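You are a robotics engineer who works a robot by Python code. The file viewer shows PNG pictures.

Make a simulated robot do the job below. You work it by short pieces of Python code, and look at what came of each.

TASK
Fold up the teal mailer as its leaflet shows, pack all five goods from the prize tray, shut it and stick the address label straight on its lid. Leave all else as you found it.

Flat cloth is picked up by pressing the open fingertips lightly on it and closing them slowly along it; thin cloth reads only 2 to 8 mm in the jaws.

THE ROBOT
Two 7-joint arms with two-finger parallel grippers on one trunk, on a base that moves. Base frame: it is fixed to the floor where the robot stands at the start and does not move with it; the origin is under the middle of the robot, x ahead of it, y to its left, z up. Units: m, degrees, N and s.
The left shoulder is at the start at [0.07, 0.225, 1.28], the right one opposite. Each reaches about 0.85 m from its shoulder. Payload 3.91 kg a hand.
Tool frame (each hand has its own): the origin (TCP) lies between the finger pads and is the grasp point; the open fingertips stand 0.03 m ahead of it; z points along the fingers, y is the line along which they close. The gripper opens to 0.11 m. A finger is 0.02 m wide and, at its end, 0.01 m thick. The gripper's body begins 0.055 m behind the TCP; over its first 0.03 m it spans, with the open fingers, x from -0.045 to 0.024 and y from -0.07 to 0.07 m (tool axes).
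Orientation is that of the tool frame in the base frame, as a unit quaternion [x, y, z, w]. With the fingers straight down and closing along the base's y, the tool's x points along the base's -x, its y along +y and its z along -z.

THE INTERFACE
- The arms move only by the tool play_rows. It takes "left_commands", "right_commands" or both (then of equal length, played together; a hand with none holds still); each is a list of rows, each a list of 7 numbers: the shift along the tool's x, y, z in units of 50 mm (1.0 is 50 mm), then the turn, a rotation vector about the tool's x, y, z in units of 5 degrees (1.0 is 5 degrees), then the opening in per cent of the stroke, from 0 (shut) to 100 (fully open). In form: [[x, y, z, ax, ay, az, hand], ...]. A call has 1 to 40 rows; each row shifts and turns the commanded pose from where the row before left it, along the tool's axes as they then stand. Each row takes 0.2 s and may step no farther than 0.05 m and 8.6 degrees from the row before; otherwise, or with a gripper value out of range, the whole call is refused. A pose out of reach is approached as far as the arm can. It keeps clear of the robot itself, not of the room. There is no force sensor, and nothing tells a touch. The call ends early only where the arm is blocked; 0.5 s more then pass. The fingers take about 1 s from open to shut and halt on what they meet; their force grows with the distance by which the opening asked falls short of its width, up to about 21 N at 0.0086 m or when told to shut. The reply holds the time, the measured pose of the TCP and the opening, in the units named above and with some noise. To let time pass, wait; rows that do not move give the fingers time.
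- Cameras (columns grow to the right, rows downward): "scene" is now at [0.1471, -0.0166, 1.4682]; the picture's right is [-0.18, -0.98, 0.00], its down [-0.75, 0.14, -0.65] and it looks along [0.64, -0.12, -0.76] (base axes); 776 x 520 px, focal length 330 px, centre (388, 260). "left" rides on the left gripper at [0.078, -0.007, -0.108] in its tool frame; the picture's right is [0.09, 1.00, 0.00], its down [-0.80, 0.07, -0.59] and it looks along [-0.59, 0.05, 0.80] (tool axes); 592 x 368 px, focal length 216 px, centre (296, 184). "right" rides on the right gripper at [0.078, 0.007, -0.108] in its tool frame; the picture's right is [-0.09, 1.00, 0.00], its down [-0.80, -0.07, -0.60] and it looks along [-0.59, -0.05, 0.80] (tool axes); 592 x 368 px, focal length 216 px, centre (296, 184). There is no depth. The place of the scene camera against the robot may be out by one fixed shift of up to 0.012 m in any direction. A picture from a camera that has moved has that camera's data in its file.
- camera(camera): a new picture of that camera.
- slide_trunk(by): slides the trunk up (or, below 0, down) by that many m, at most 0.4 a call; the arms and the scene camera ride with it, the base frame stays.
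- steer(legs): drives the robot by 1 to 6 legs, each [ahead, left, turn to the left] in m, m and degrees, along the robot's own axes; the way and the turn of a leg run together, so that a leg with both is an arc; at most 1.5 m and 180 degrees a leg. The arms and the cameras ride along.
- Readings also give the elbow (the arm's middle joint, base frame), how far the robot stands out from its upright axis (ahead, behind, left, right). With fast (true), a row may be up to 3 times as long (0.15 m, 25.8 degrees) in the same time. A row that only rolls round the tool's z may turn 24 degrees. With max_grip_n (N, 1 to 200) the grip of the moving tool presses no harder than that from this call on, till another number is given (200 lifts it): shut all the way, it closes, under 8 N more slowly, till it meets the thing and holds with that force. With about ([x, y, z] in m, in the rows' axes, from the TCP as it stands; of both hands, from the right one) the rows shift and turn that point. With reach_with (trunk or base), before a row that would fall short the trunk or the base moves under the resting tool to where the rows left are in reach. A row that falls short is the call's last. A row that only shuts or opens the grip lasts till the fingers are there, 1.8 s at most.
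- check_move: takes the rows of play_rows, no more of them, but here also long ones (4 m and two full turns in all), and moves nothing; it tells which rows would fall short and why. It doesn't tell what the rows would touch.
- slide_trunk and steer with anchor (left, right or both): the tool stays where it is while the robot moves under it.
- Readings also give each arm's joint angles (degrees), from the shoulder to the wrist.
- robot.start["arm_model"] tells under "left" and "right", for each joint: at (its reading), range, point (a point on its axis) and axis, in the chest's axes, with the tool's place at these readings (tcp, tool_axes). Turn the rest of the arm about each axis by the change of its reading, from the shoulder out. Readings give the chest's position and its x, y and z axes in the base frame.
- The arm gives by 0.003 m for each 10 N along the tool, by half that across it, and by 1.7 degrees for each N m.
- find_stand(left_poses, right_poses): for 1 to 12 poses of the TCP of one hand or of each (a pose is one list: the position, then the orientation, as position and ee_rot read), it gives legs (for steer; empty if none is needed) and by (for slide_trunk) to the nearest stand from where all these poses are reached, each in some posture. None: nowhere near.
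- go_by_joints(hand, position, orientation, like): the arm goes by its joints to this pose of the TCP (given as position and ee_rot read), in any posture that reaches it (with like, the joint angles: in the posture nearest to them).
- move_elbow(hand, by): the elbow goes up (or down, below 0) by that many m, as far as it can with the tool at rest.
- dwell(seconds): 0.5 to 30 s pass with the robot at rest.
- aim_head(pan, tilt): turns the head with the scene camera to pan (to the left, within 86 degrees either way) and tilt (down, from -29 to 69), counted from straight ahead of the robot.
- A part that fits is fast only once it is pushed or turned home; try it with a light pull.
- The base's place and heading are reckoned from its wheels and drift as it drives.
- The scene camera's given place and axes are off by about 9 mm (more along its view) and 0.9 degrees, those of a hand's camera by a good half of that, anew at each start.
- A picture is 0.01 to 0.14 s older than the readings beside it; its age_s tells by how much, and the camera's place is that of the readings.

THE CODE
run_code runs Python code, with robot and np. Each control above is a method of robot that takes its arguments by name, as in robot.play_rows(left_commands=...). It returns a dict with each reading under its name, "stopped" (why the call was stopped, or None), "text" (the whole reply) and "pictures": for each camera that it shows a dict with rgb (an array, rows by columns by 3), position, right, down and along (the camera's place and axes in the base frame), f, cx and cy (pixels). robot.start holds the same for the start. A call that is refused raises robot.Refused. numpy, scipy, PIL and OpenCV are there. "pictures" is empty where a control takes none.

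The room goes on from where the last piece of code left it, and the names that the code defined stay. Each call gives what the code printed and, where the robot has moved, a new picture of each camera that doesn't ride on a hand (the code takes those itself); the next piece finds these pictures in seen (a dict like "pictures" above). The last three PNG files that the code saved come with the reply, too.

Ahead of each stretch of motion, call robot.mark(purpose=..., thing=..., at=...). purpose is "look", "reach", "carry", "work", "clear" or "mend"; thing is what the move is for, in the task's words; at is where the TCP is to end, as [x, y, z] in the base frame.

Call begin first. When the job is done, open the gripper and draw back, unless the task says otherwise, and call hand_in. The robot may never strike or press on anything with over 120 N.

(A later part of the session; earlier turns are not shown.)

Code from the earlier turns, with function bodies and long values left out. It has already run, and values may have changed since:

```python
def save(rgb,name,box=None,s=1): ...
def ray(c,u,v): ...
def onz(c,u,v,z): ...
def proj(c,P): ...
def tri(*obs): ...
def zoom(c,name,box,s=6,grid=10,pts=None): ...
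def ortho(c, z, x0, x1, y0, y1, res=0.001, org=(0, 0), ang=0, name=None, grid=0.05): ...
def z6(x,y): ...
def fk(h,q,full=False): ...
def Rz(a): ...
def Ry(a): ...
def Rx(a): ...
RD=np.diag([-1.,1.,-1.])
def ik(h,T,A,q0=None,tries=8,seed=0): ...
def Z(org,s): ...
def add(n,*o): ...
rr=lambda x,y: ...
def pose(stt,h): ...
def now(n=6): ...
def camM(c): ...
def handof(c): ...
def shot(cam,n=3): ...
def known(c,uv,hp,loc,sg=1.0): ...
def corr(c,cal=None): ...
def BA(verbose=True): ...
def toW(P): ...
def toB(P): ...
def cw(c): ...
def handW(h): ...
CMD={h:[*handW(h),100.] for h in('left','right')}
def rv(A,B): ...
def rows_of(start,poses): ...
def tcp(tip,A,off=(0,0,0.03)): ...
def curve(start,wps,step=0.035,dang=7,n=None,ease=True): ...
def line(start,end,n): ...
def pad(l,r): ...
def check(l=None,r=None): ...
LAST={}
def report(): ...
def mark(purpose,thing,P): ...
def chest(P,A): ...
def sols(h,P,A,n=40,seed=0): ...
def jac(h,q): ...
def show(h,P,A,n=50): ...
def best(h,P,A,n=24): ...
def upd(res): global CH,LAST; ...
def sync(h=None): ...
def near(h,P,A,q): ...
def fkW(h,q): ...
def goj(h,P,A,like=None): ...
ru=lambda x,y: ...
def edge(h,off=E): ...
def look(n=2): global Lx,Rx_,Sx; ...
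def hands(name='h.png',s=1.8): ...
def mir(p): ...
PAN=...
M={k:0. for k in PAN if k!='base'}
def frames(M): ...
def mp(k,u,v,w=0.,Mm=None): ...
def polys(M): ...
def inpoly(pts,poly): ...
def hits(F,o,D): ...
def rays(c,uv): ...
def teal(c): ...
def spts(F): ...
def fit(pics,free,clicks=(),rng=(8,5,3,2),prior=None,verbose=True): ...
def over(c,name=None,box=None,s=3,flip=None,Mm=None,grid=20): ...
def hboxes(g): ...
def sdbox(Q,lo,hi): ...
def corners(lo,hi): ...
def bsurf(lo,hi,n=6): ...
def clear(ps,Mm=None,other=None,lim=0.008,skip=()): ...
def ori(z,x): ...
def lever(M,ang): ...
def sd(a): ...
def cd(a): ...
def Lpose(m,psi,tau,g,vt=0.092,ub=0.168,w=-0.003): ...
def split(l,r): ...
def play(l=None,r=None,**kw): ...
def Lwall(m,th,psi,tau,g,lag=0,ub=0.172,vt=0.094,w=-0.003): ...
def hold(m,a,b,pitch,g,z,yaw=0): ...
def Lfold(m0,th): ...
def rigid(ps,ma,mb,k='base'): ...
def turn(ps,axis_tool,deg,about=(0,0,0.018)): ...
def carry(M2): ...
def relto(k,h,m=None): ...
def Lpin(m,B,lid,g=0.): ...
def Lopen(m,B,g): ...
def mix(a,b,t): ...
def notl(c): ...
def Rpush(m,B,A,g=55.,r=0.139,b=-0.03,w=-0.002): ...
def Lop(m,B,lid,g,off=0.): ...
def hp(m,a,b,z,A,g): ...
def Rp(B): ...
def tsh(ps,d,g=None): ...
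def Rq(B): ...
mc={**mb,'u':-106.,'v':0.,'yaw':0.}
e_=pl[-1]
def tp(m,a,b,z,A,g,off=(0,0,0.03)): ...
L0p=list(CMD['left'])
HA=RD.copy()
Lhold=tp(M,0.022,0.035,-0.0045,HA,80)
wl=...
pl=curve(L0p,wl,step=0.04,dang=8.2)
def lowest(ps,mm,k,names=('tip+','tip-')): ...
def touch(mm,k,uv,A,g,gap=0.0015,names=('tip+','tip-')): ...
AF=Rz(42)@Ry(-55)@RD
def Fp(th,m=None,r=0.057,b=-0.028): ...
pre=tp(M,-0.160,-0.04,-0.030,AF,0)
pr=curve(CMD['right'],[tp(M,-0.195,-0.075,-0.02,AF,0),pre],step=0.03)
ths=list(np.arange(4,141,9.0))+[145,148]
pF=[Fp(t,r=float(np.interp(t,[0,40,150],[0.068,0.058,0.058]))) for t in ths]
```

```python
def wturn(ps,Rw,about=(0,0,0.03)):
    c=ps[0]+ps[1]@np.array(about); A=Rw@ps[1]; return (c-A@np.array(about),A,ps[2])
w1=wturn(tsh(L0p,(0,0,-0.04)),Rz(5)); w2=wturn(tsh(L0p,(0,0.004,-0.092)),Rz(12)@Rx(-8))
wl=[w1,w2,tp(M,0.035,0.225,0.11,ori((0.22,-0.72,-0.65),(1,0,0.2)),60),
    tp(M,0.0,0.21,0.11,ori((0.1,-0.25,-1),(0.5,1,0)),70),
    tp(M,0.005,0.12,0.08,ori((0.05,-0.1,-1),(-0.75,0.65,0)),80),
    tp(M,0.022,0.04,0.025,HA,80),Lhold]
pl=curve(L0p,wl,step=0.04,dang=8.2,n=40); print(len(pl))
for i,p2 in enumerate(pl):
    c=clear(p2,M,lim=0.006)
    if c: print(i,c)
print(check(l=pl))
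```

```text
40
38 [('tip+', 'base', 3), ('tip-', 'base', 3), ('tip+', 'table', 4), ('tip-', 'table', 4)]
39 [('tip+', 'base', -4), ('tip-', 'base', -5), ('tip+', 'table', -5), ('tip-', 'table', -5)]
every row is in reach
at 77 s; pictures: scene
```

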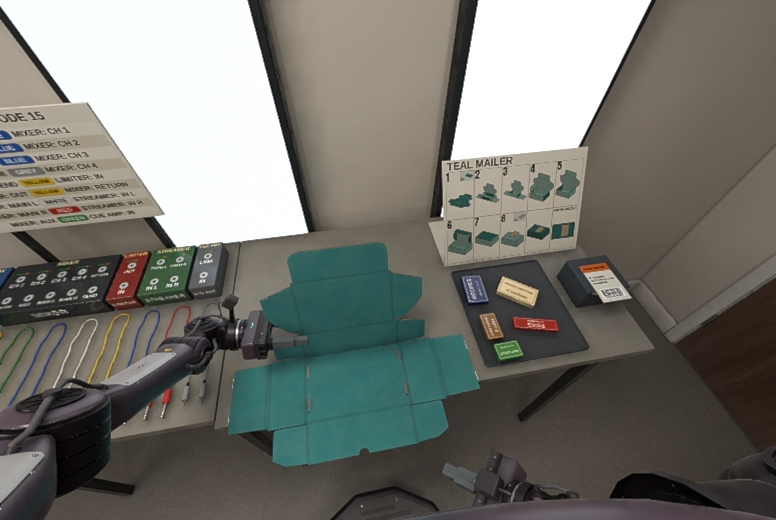

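```python
mark('reach','teal mailer floor panel',Lhold[0])
prr=[CMD['right']]*(len(pl)-len(pr))+pr
play(l=pl,r=prr); print(LAST['t'],edge('left',(0,0,0.03)))
look(); fit([Sx,Rx_,Lx],['u','v','yaw','B'],rng=(6,4,3,2))
over(Lx,'a.png',None,2,True); over(Sx,'b.png',(200,220,520,520),3); over(Rx_,'c.png',None,2,True)
```

```text
left TCP [-0.0815  0.0349  0.0324] err mm [-0.6  1.1  6.9] deg [ 0.1 -0.1  0. ] open 0.0882 q [49.5, 14.3, -81.6, 65.9, -68.8, -33.8, 131.7]
right TCP [-0.2823 -0.0583 -0.0149] err mm [-0.9 -1.3 -2.1] deg [-0.1  0.2  0.1] open 0.0 q [18.1, 37.8, -114.8, 88.7, 49.0, -13.6, 41.0]
85.9 [-0.0814  0.035   0.0024]
{'u': -103.3, 'v': -0.9, 'yaw': -0.3, 'B': 73.3} n [215, 123, 18] med 0.37
at 86 s; pictures: scene, a.png, b.png, c.png
```

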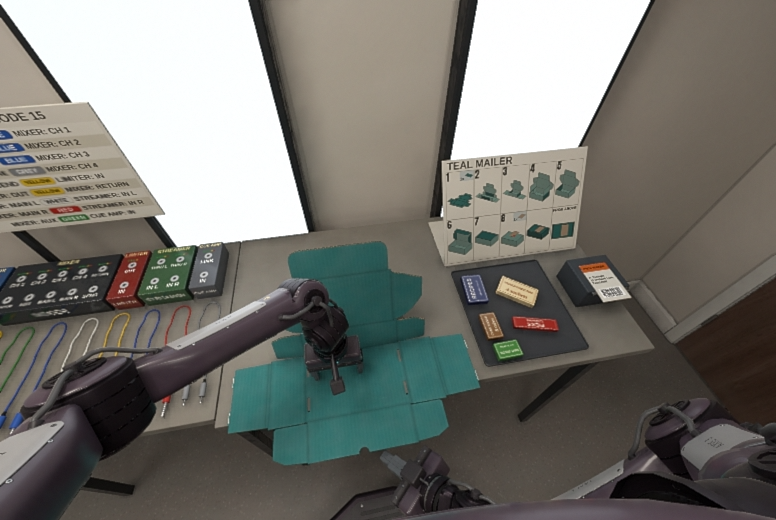

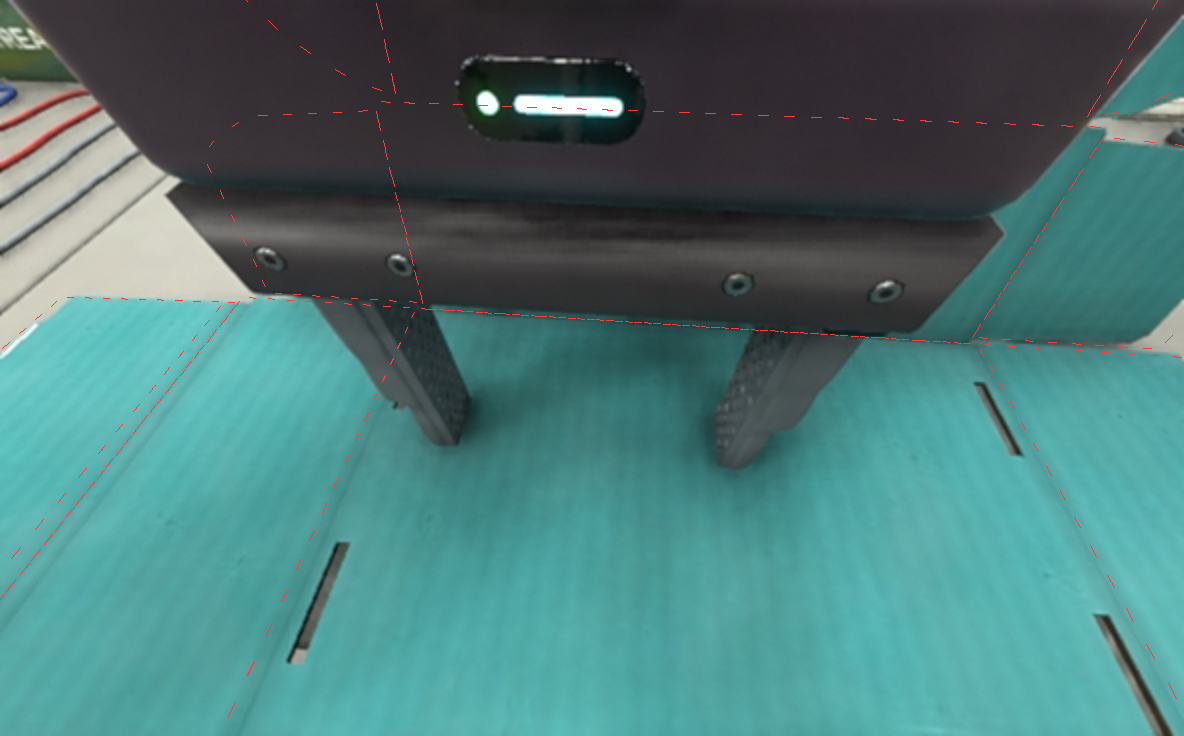

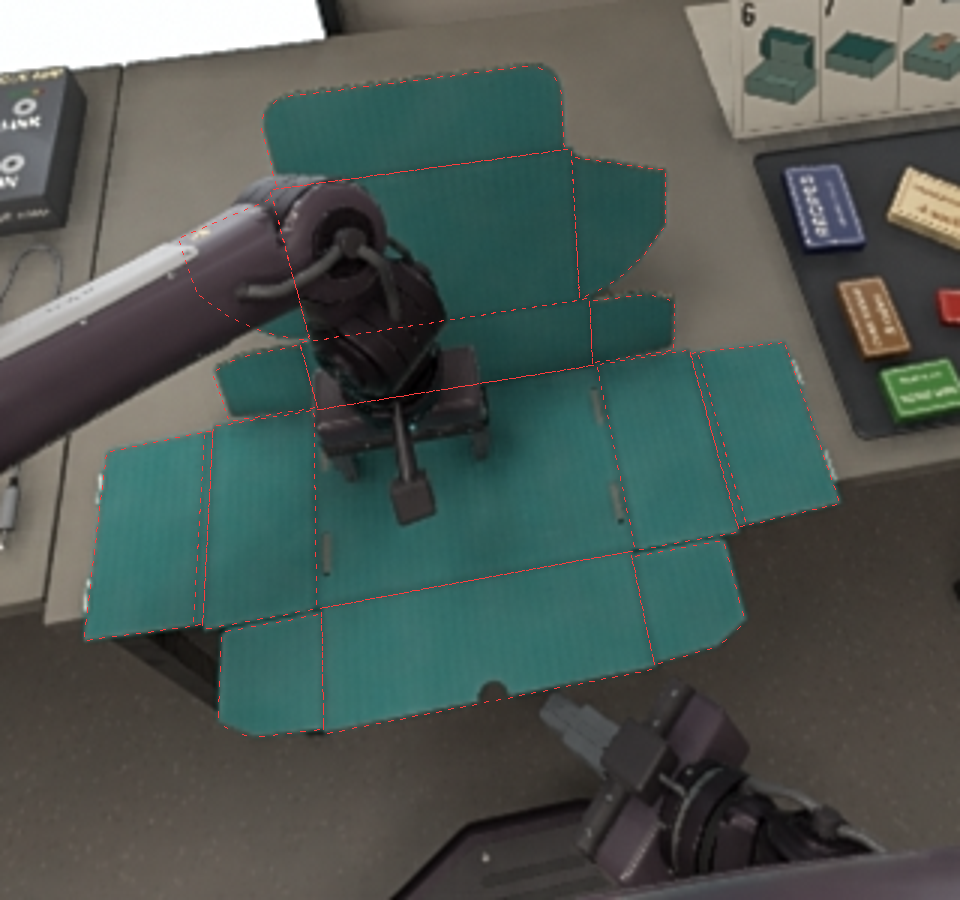

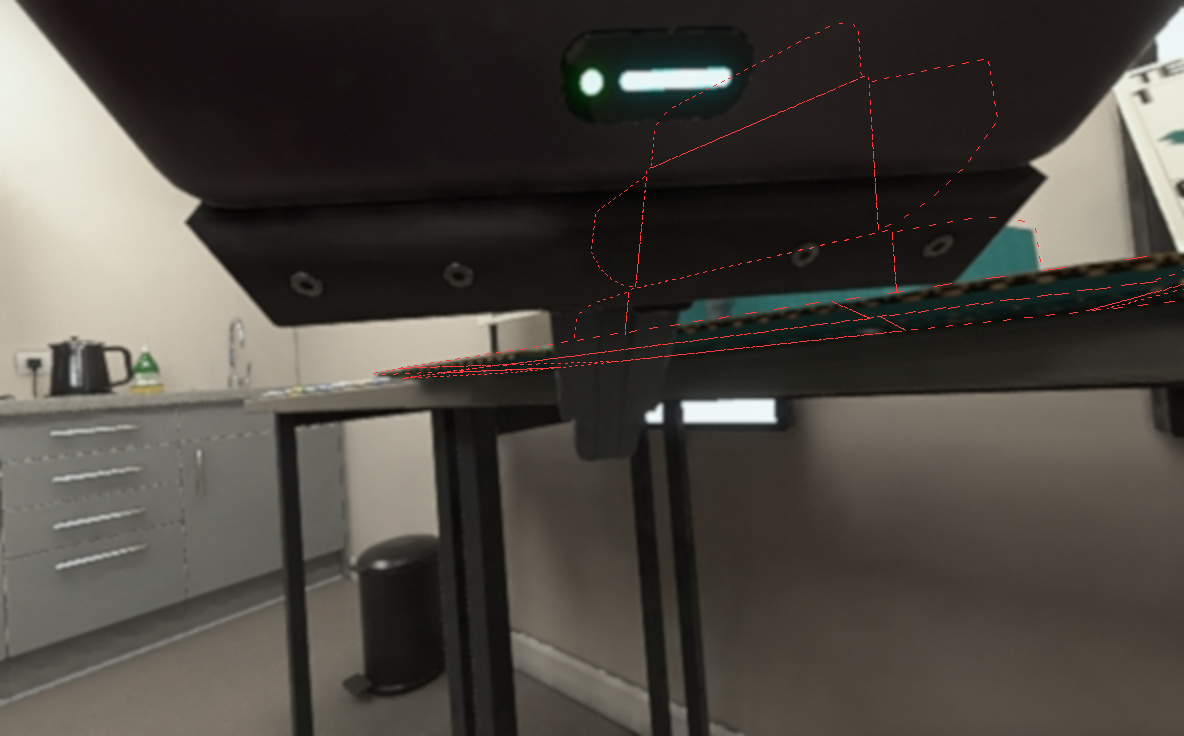

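```python
ths=list(np.arange(4,131,9.0))+[135]
pF=[Fp(t,r=float(np.interp(t,[0,40,150],[0.066,0.057,0.058]))) for t in ths]
pF=line(CMD['right'],pF[0],2)+pF[1:]
print(check(r=pF))
mark('work','teal mailer front wall',pF[-1][0])
play(r=pF); print(LAST['t'])
look(); M.update(F=135); fit([Sx,Lx],['u','v','yaw','F'],rng=(8,6,4,3,2))
over(Lx,'a.png',None,2,True); over(Sx,'b.png',(200,220,520,520),3); over(Rx_,'c.png',None,2,True)
```

```text
every row is in reach
left TCP [-0.0803  0.0324  0.0324] err mm [ 0.5 -1.5  6.9] deg [-0.  -0.3  0.2] open 0.0876 q [49.6, 14.2, -81.5, 65.9, -68.7, -34.0, 131.9]
right TCP [-0.167  -0.0464  0.0649] err mm [-4.8 -1.2 -1.7] deg [-0.1  0.7  0.4] open 0.0 q [33.2, 45.2, -107.9, 102.9, 30.7, -22.1, 46.9]
89.7
{'u': -100.8, 'v': -1.9, 'yaw': 0.3, 'F': 135.0} n [212, 17] med 0.2
at 90 s; pictures: scene, a.png, b.png, c.png
```

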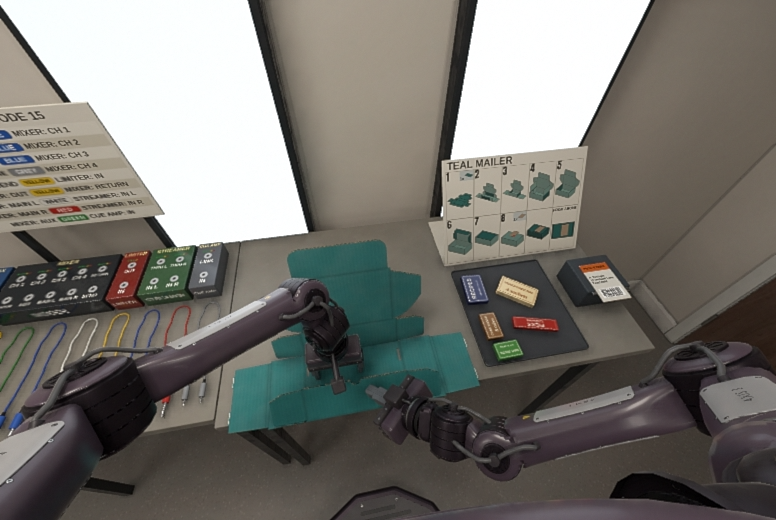

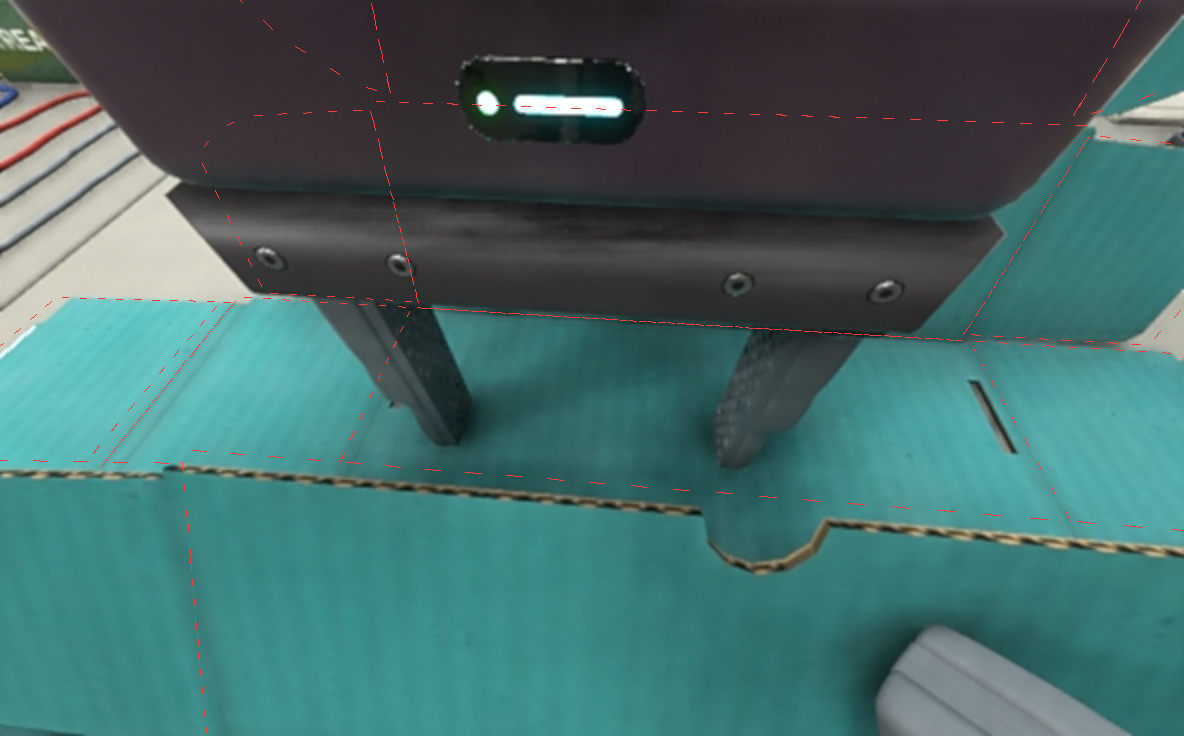

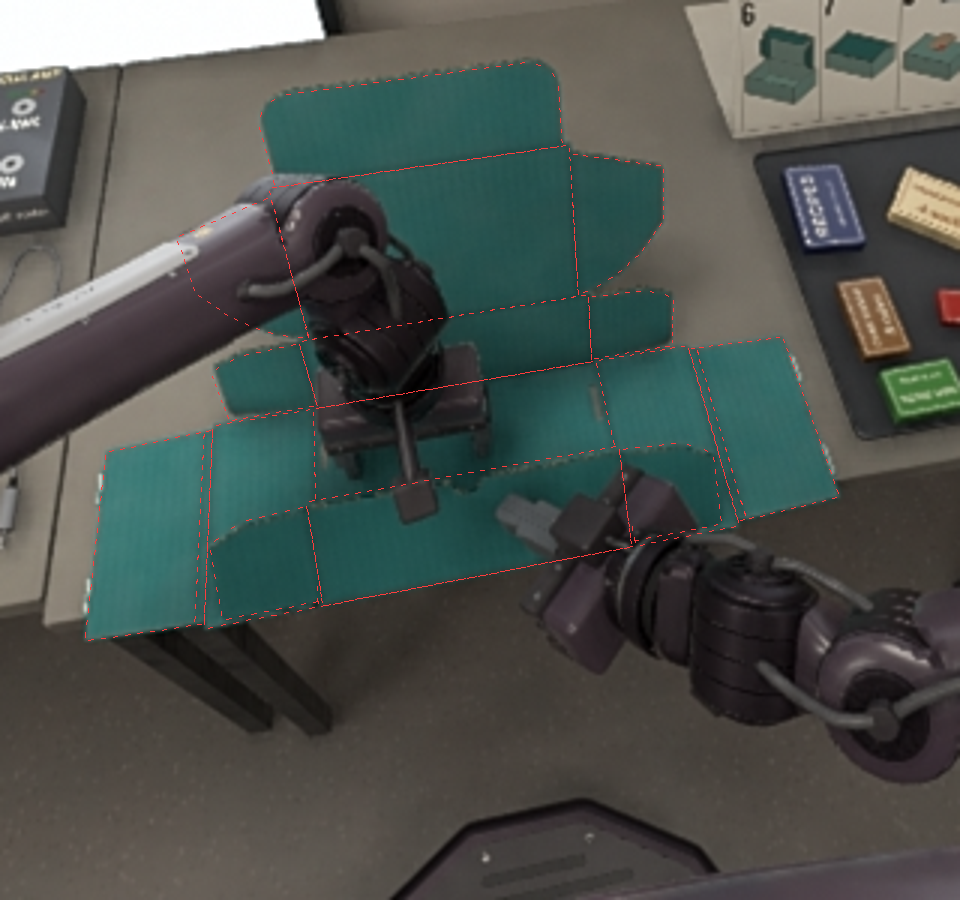

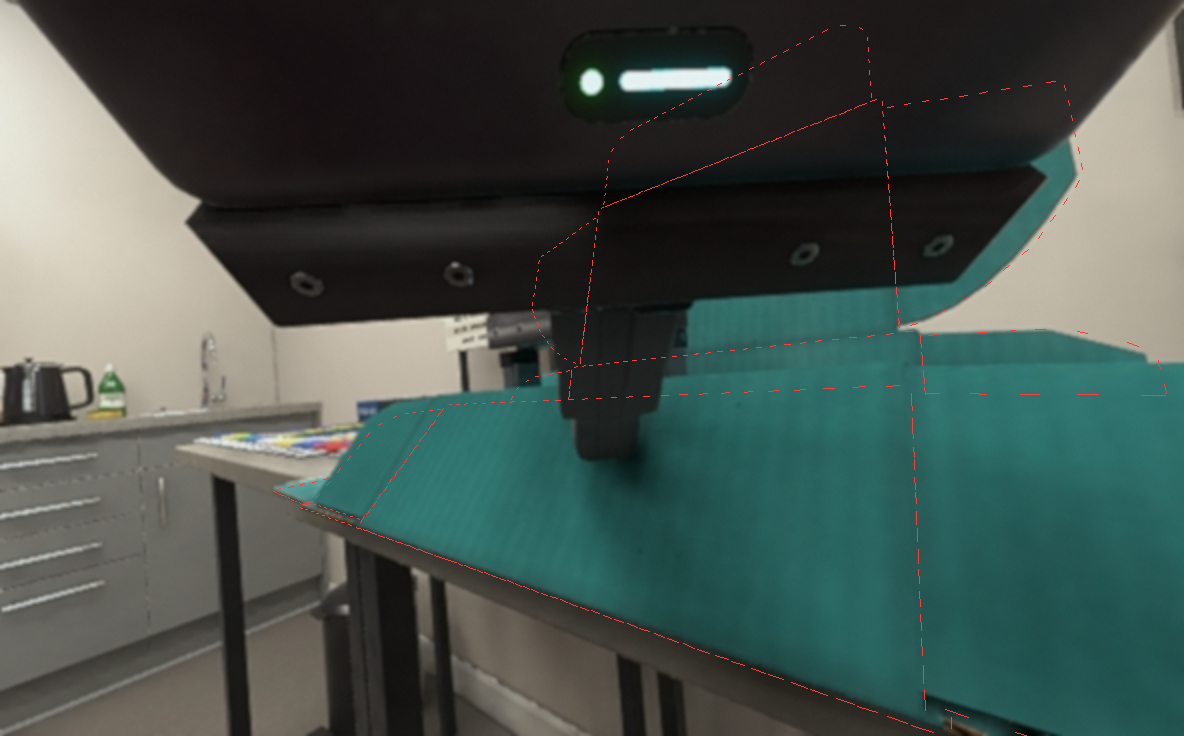

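```python
def fitF(p1,p2):
    x0=M['F']; c=cw(Lx); best_=min((sum(np.linalg.norm(proj(c,mp('F',-.1535,b,0,{**M,'F':t}))-ru(*p))**2 for b,p in((.011,p1),(-.011,p2))),t) for t in np.arange(40,175,0.5)); return best_
print(fitF((703,512),(828,522)))
for t in(143,150):
    play(r=[Fp(t,r=0.060)],quiet=True); P,A=handW('right'); print(t,((P-CMD['right'][0])*1000).round(1),np.degrees(CMD['right'][1]@rv(CMD['right'][1],A)).round(1))
look(); M.update(F=143); fit([Sx],['u','v','yaw'],rng=(4,3,2))
over(Lx,'a.png',None,2,True); over(Rx_,'c.png',None,2,True)
```

```text
(np.float64(19.657723045920925), np.float64(129.0))
143 [-6.3 -1.3 -2.4] [0.1 0.7 0.4]
150 [-6.3  0.3 -0.9] [0.2 0.6 0.4]
{'u': -97.8, 'v': -2.1, 'yaw': 1.2} n [213] med 0.31
at 92 s; pictures: scene, a.png, c.png
```

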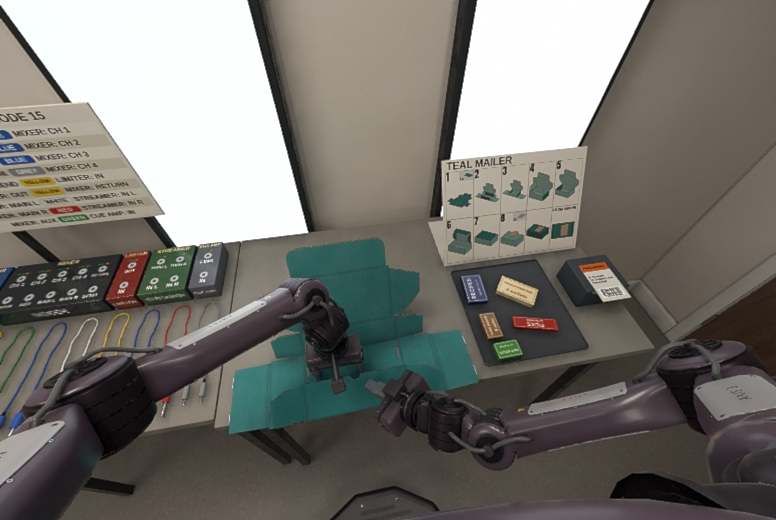

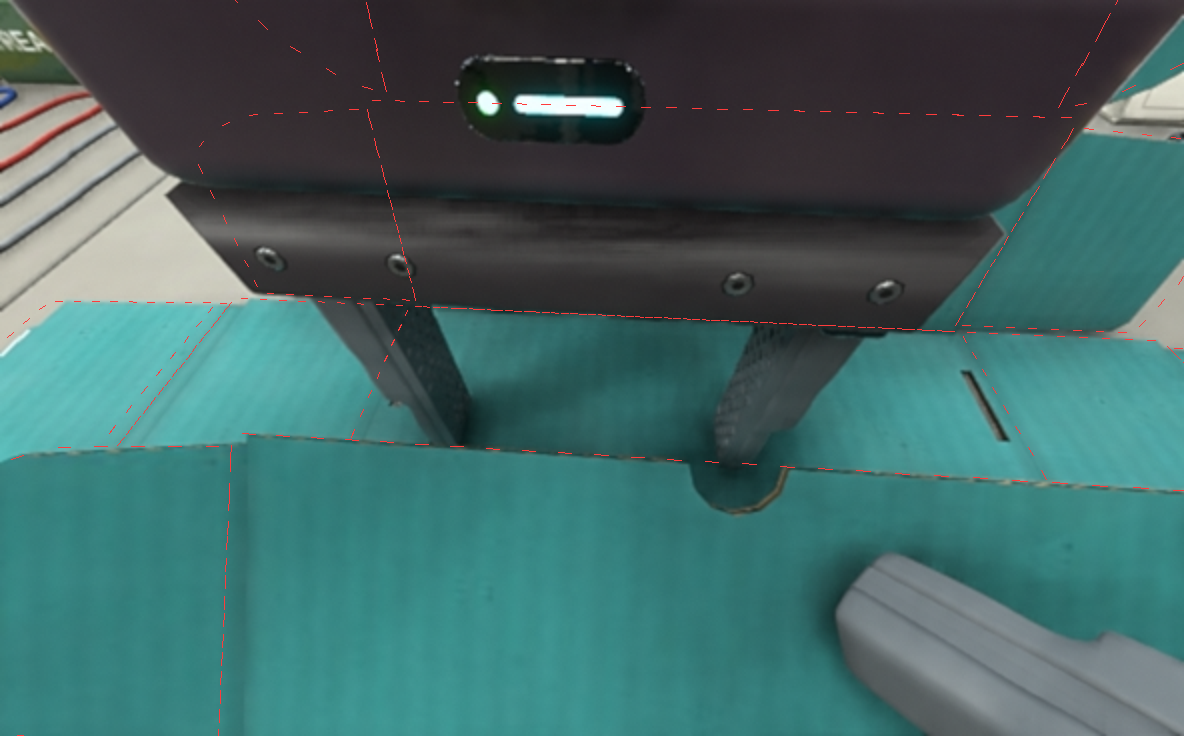

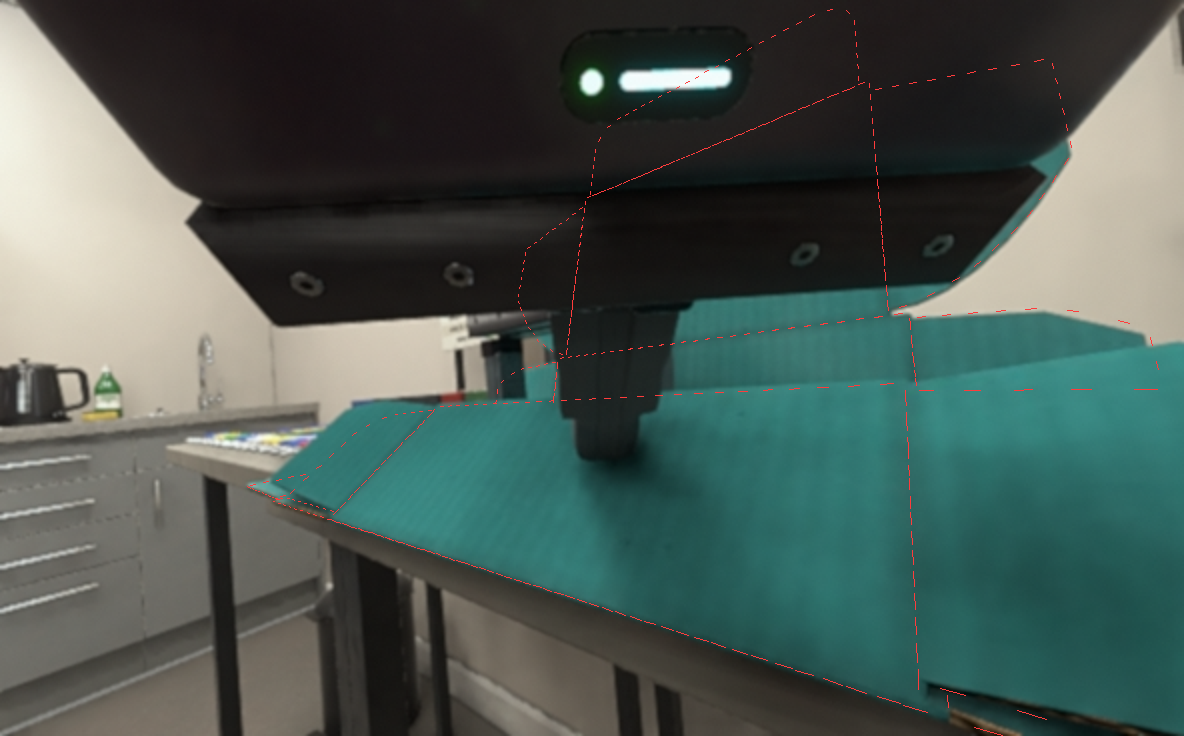

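```python
c0=CMD['right']; play(r=line(c0,(c0[0]+[0.001,0,-0.007],c0[1],0.),2))
look(); M.update(F=147); fit([Sx],['u','v','yaw'],rng=(4,3,2))
over(Lx,'a.png',None,2,True); over(Rx_,'c.png',None,2,True)
```

```text
left TCP [-0.0805  0.0315  0.032 ] err mm [ 0.3 -2.4  6.5] deg [-0.  -0.4  0.1] open 0.0879 q [49.6, 14.1, -81.6, 65.5, -68.4, -33.9, 131.5]
right TCP [-0.1512 -0.0466  0.0532] err mm [-5.3 -0.1  2.5] deg [0.6 0.2 0.4] open 0.0 q [33.3, 43.6, -106.5, 98.7, 29.1, -19.6, 49.0]
{'u': -97.9, 'v': -2.2, 'yaw': 1.3} n [211] med 0.28
at 93 s; pictures: scene, a.png, c.png
```

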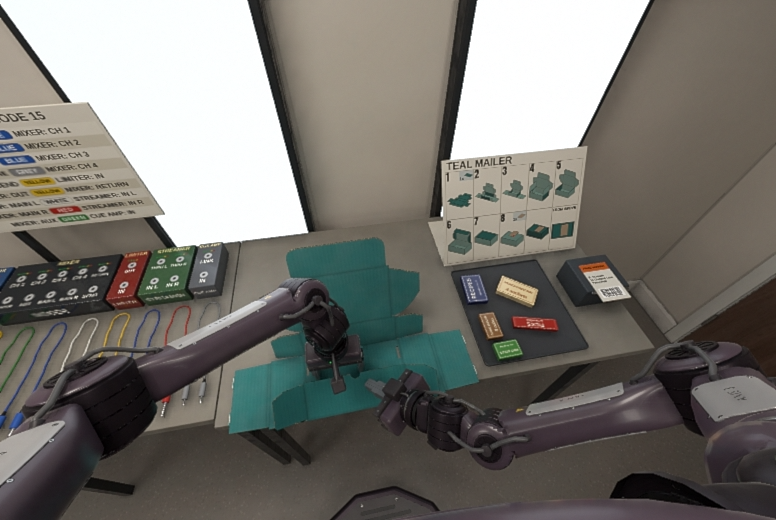

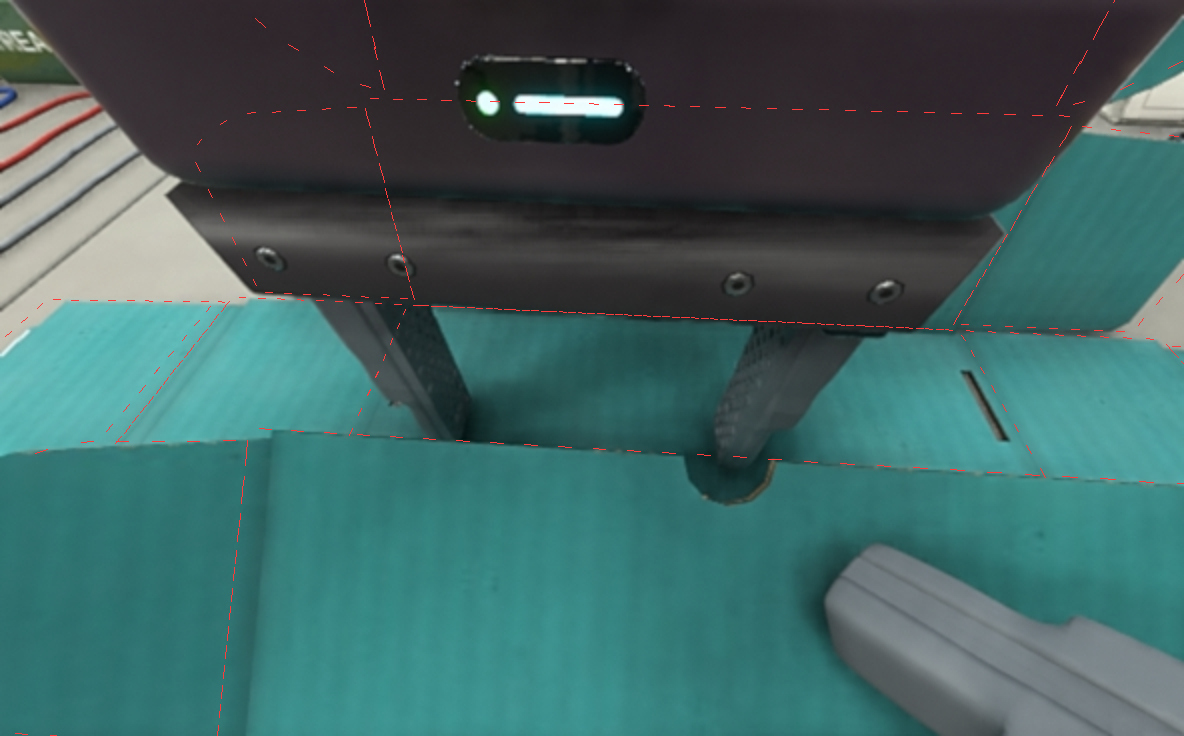

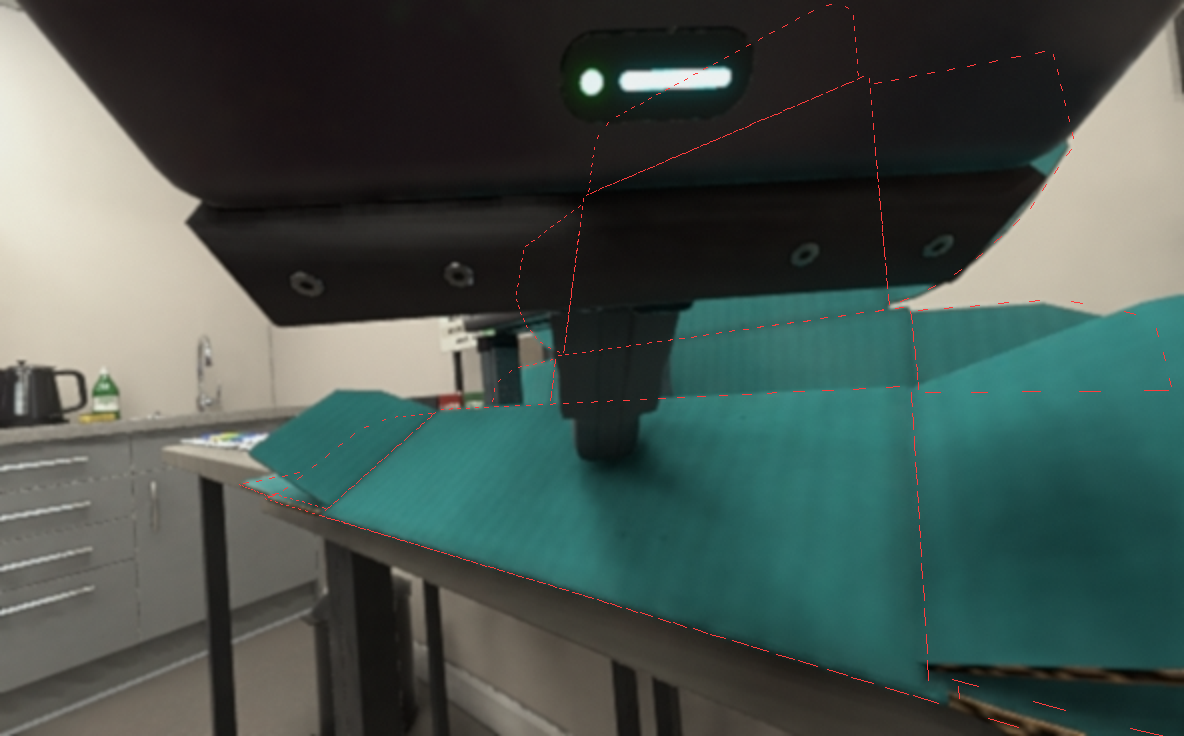

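```python
def AS(tilt,yaw=0,pitch=0,s=1):
    """hand pointing inward from the right (s=1) or left (s=-1); tilt from the vertical"""
    return Rz(s*yaw)@Ry(-pitch)@Rx(s*tilt)@RD
print(AS(40)[:,2],AS(40,-20)[:,2])
pb=[Fp(t,r=0.058) for t in(144,134,122,110,98,86,75,65)]
AE=AS(38,0,18)
e1=tp(M,-0.122,-0.075,0.04,Rz(20)@Ry(-38)@Rx(15)@RD,0)
e2=tp(M,-0.112,-0.158,0.027,AE,0)
pb+=curve(pb[-1],[e1,e2],step=0.025,dang=8,ease=False)
print([clear(p2,{**M,'F':70},CMD['left'],lim=0.004) for p2 in pb[7:]],check(r=pb))
mark('reach','teal mailer right front ear',e2[0])
play(r=pb)
look(); M.update(F=72); fit([Sx,Rx_],['u','v','yaw','F','B'],rng=(10,6,4,3,2))
over(Lx,'a.png',None,2,True); over(Sx,'b.png',(200,220,520,520),3); over(Rx_,'c.png',None,2,True)
```

```text
[ 0.          0.64278761 -0.76604444] [ 0.21984631  0.60402277 -0.76604444]
[[], [], [], [], [], [], [], []] every row is in reach
left TCP [-0.0808  0.0328  0.0317] err mm [ 0.1 -1.1  6.2] deg [ 0.  -0.2  0.1] open 0.0879 q [49.6, 14.4, -81.5, 66.4, -68.9, -34.0, 132.1]
right TCP [-0.2146 -0.1814  0.0467] err mm [-1.  -0.3 -2.7] deg [0.1 0.3 0. ] open 0.0 q [36.2, 67.9, -100.8, 106.3, -3.8, 0.3, 98.7]
{'u': -96.8, 'v': -2.4, 'yaw': 1.3, 'F': 75.7, 'B': 72.9} n [186, 108] med 0.36
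at 97 s; pictures: scene, a.png, b.png, c.png
```

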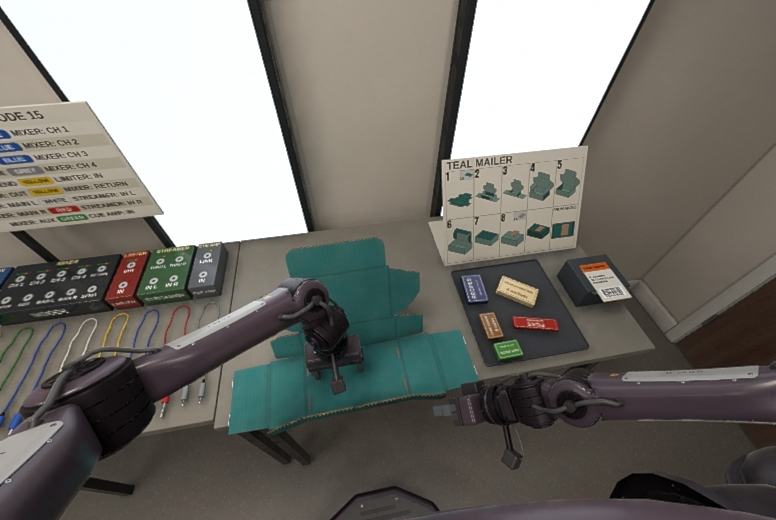

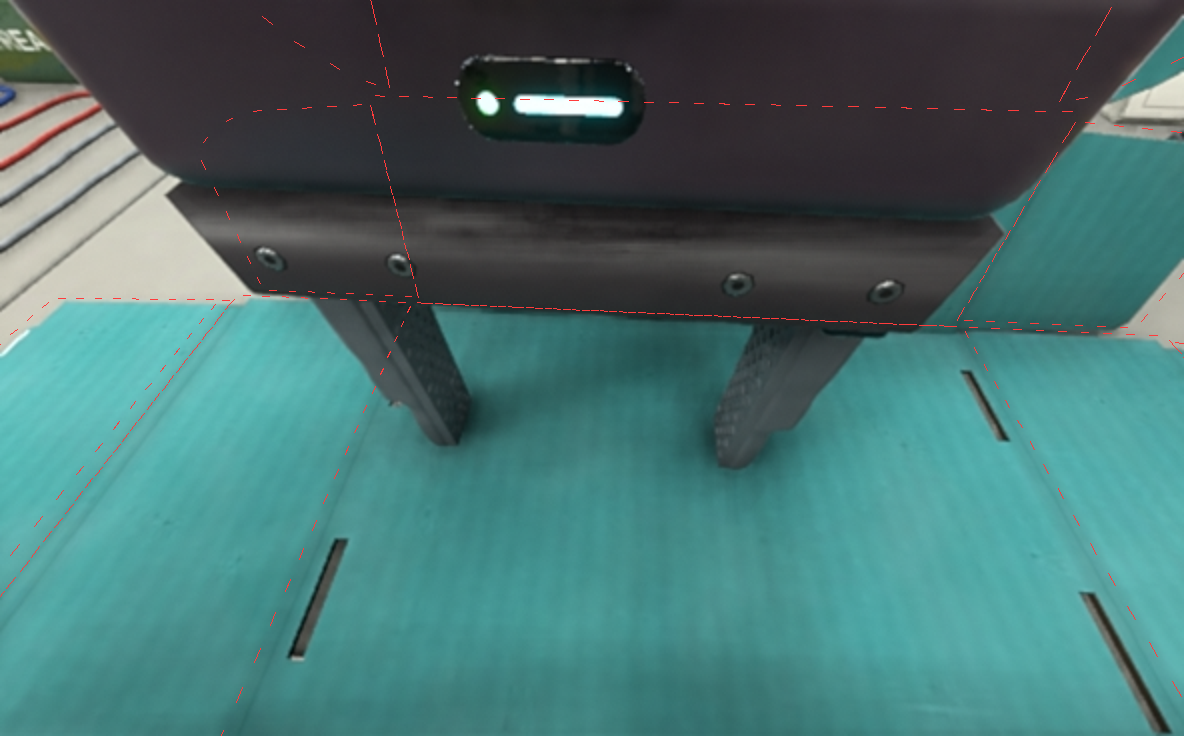

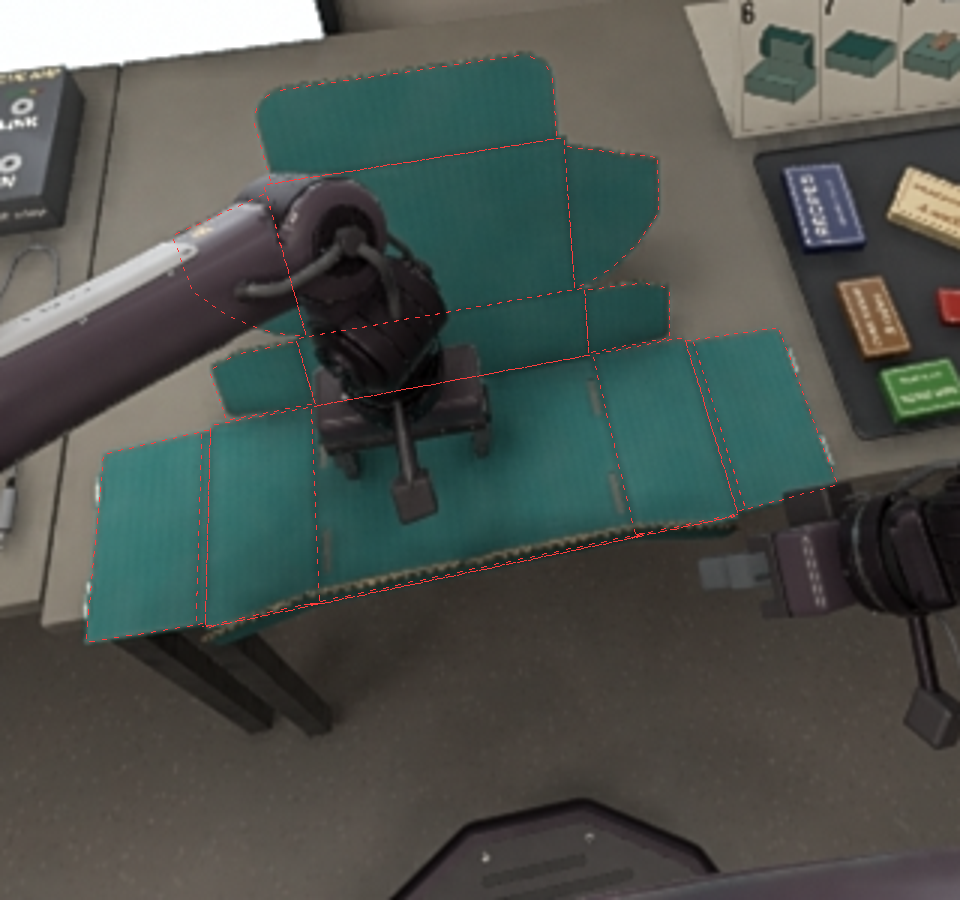

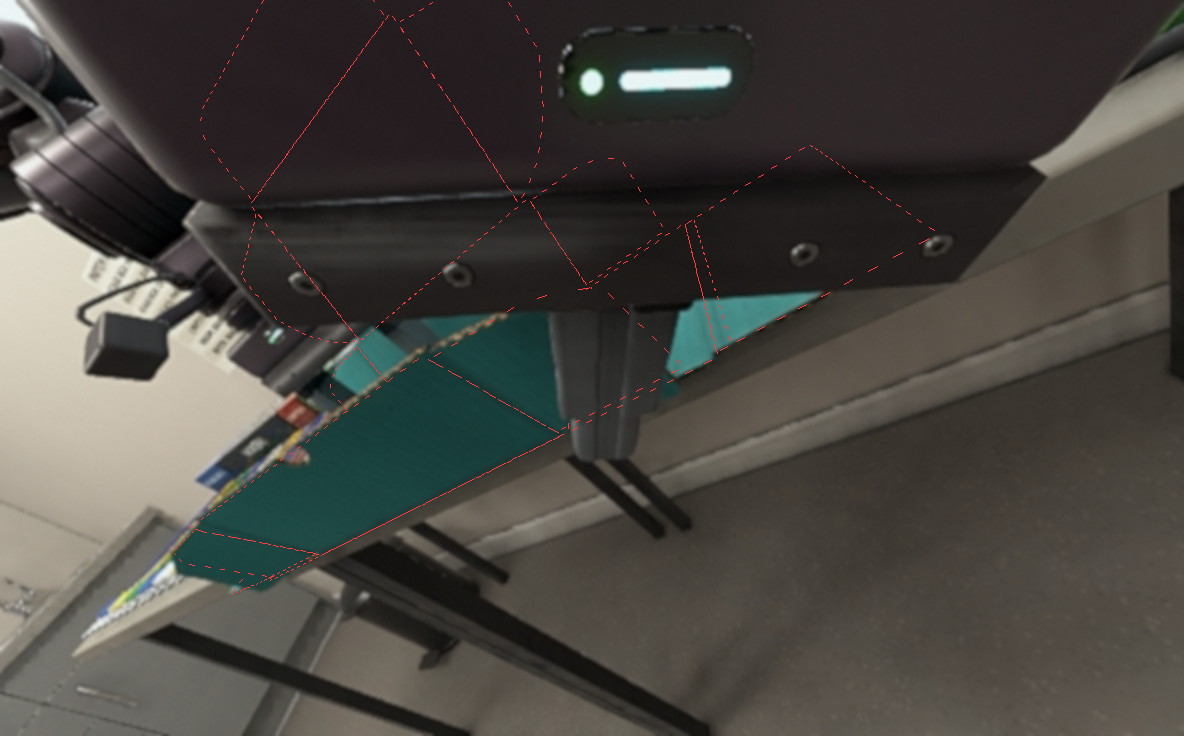

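```python
M.update(eFR=-8,eFL=-8)
def Ep(k,phi,A,m=None,h=0.028,e=0.046,wall=None):
    mm={**(m or M),k:phi}
    if wall is not None: mm[PAN[k][0]]=wall
    R_,t_=frames(mm)[k]; su=-1 if k[1]=='F' else 1; sv=1 if k[2]=='L' else -1
    c=R_@np.array([su*(0.075+h),sv*(0.113+e),0])+t_; n=R_[:,2]
    ps=(c-A@[0,0,0.03],A,0.); q=lowest(ps,mm,k); return (ps[0]+n*(-0.0015-q[2]),A,0.),mm
def AEf(phi,s=1): return AS(np.interp(phi,[0,90,160],[38,40,36]),0,np.interp(phi,[0,90,160],[18,8,-4]),s)
for phi in(-8,20,50,80,110,135,155):
    p2,mm=Ep('eFR',phi,AEf(phi),wall=np.interp(phi,[0,60,150],[76,80,71])); print(phi,p2[0].round(3),lowest(p2,mm,'eFR').round(3),clear(p2,mm,CMD['left'],lim=0.006))
M['eFR']=76
def AEb(phi,s=1): return AS(np.interp(phi,[0,60,160],[54,52,44]),np.interp(phi,[0,40,100,160],[4,-4,-22,-34]),0,s)
for phi in(-10,0,20,50,80,110,135,155):
    p2,mm=Ep('eBR',phi,AEb(phi),h=0.034,wall=np.interp(phi,[0,60,150],[73,77,68])); print(phi,p2[0].round(3),lowest(p2,mm,'eBR').round(3),clear(p2,mm,CMD['left'],lim=0.008),best('right',*p2[:2],n=8) if phi in(-10,80,155) else '')
M['eFR']=-8
```

```text
-8 [-0.201 -0.18   0.047] [-0.115 -0.179 -0.001] [('tip+', 'eFR', 3), ('tip-', 'eFR', 2), ('fin+', 'eFR', 3), ('fin-', 'eFR', 1)]
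20 [-0.178 -0.183  0.053] [-0.11  -0.155 -0.001] [('tip+', 'eFR', 2), ('tip-', 'eFR', 5)]
50 [-0.153 -0.176  0.057] [-0.11  -0.162 -0.001] [('tip+', 'eFR', 2)]
80 [-0.136 -0.154  0.061] [-0.109 -0.168 -0.001] [('tip+', 'eFR', 2)]
110 [-0.133 -0.13   0.065] [-0.111 -0.154 -0.002] [('tip+', 'eFR', 3)]
135 [-0.139 -0.111  0.065] [-0.112 -0.159 -0.001] [('tip+', 'eFR', 3)]
155 [-0.15  -0.097  0.062] [-0.112 -0.164 -0.001] [('tip+', 'eFR', 2), ('tip-', 'eFR', 3)]
-10 [ 0.018 -0.179  0.044] [ 0.126 -0.169 -0.001] [('tip+', 'eBR', 2), ('tip-', 'eBR', 3), ('fin+', 'eBR', -3), ('fin-', 'eBR', 1)] (28, np.float64(0.036), [57.0, 23.0, -109.0, 30.0, -28.0, 61.0, 114.0], [0.3, -0.33, -0.16])
0 [ 0.009 -0.183  0.047] [ 0.126 -0.171 -0.002] [('tip+', 'eBR', 2), ('tip-', 'eBR', 5), ('fin+', 'eBR', -1), ('fin-', 'eBR', 3)] 
20 [-0.011 -0.186  0.053] [ 0.114 -0.157 -0.001] [('tip+', 'eBR', 2), ('tip-', 'eBR', 6), ('fin+', 'eBR', 3), ('fin-', 'eBR', 8)] 
50 [-0.039 -0.178  0.06 ] [ 0.115 -0.162 -0.001] [('tip+', 'eBR', 2), ('tip-', 'eBR', 7)] 
80 [-0.058 -0.156  0.065] [ 0.114 -0.167 -0.001] [('tip+', 'eBR', 2), ('tip-', 'eBR', 8)] (51, np.float64(0.087), [30.0, 49.0, -66.0, 80.0, -33.0, 16.0, 117.0], [0.18, -0.44, -0.18])
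110 [-0.062 -0.127  0.069] [ 0.114 -0.17  -0.001] [('tip+', 'eBR', 2), ('tip-', 'eBR', 8)] 
135 [-0.055 -0.107  0.068] [ 0.12  -0.153 -0.001] [('tip+', 'eBR', 2), ('tip-', 'eBR', 7)] 
155 [-0.045 -0.094  0.065] [ 0.12  -0.156 -0.001] [('tip+', 'eBR', 2), ('tip-', 'eBR', 5)] (41, np.float64(0.096), [5.0, 26.0, -25.0, 86.0, -43.0, -22.0, 107.0], [0.11, -0.35, -0.27])
at 97 s; pictures: none, as the robot has not moved
```

```python
phis=[-12,3,18,33,48,63,78,93,108,122,136,148,157]
pE=[Ep('eFR',f,AEf(f),wall=np.interp(f,[0,60,150],[76,80,71]))[0] for f in phis]
print(check(r=pE))
mark('work','teal mailer right front ear',pE[-1][0])
play(r=pE)
look(); M.update(F=71,eFR=152); fit([Sx,Rx_],['u','v','yaw','F'],rng=(8,6,4,3,2))
over(Lx,'a.png',None,2,True); over(Sx,'b.png',(300,300,500,450),5); over(Rx_,'c.png',None,2,True)
```

```text
every row is in reach
left TCP [-0.0808  0.0328  0.0317] err mm [ 0.1 -1.1  6.2] deg [ 0.  -0.2  0.1] open 0.0879 q [49.5, 14.3, -81.6, 66.3, -68.7, -34.1, 132.0]
right TCP [-0.1525 -0.0968  0.0591] err mm [-1.3 -0.5 -2.7] deg [-0.1 -0.2  0. ] open 0.0 q [49.1, 48.2, -94.5, 94.6, -35.1, 2.4, 125.1]
{'u': -98.1, 'v': -2.6, 'yaw': 1.2, 'F': 71.7} n [183, 67] med 0.37
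at 100 s; pictures: scene, a.png, b.png, c.png
```

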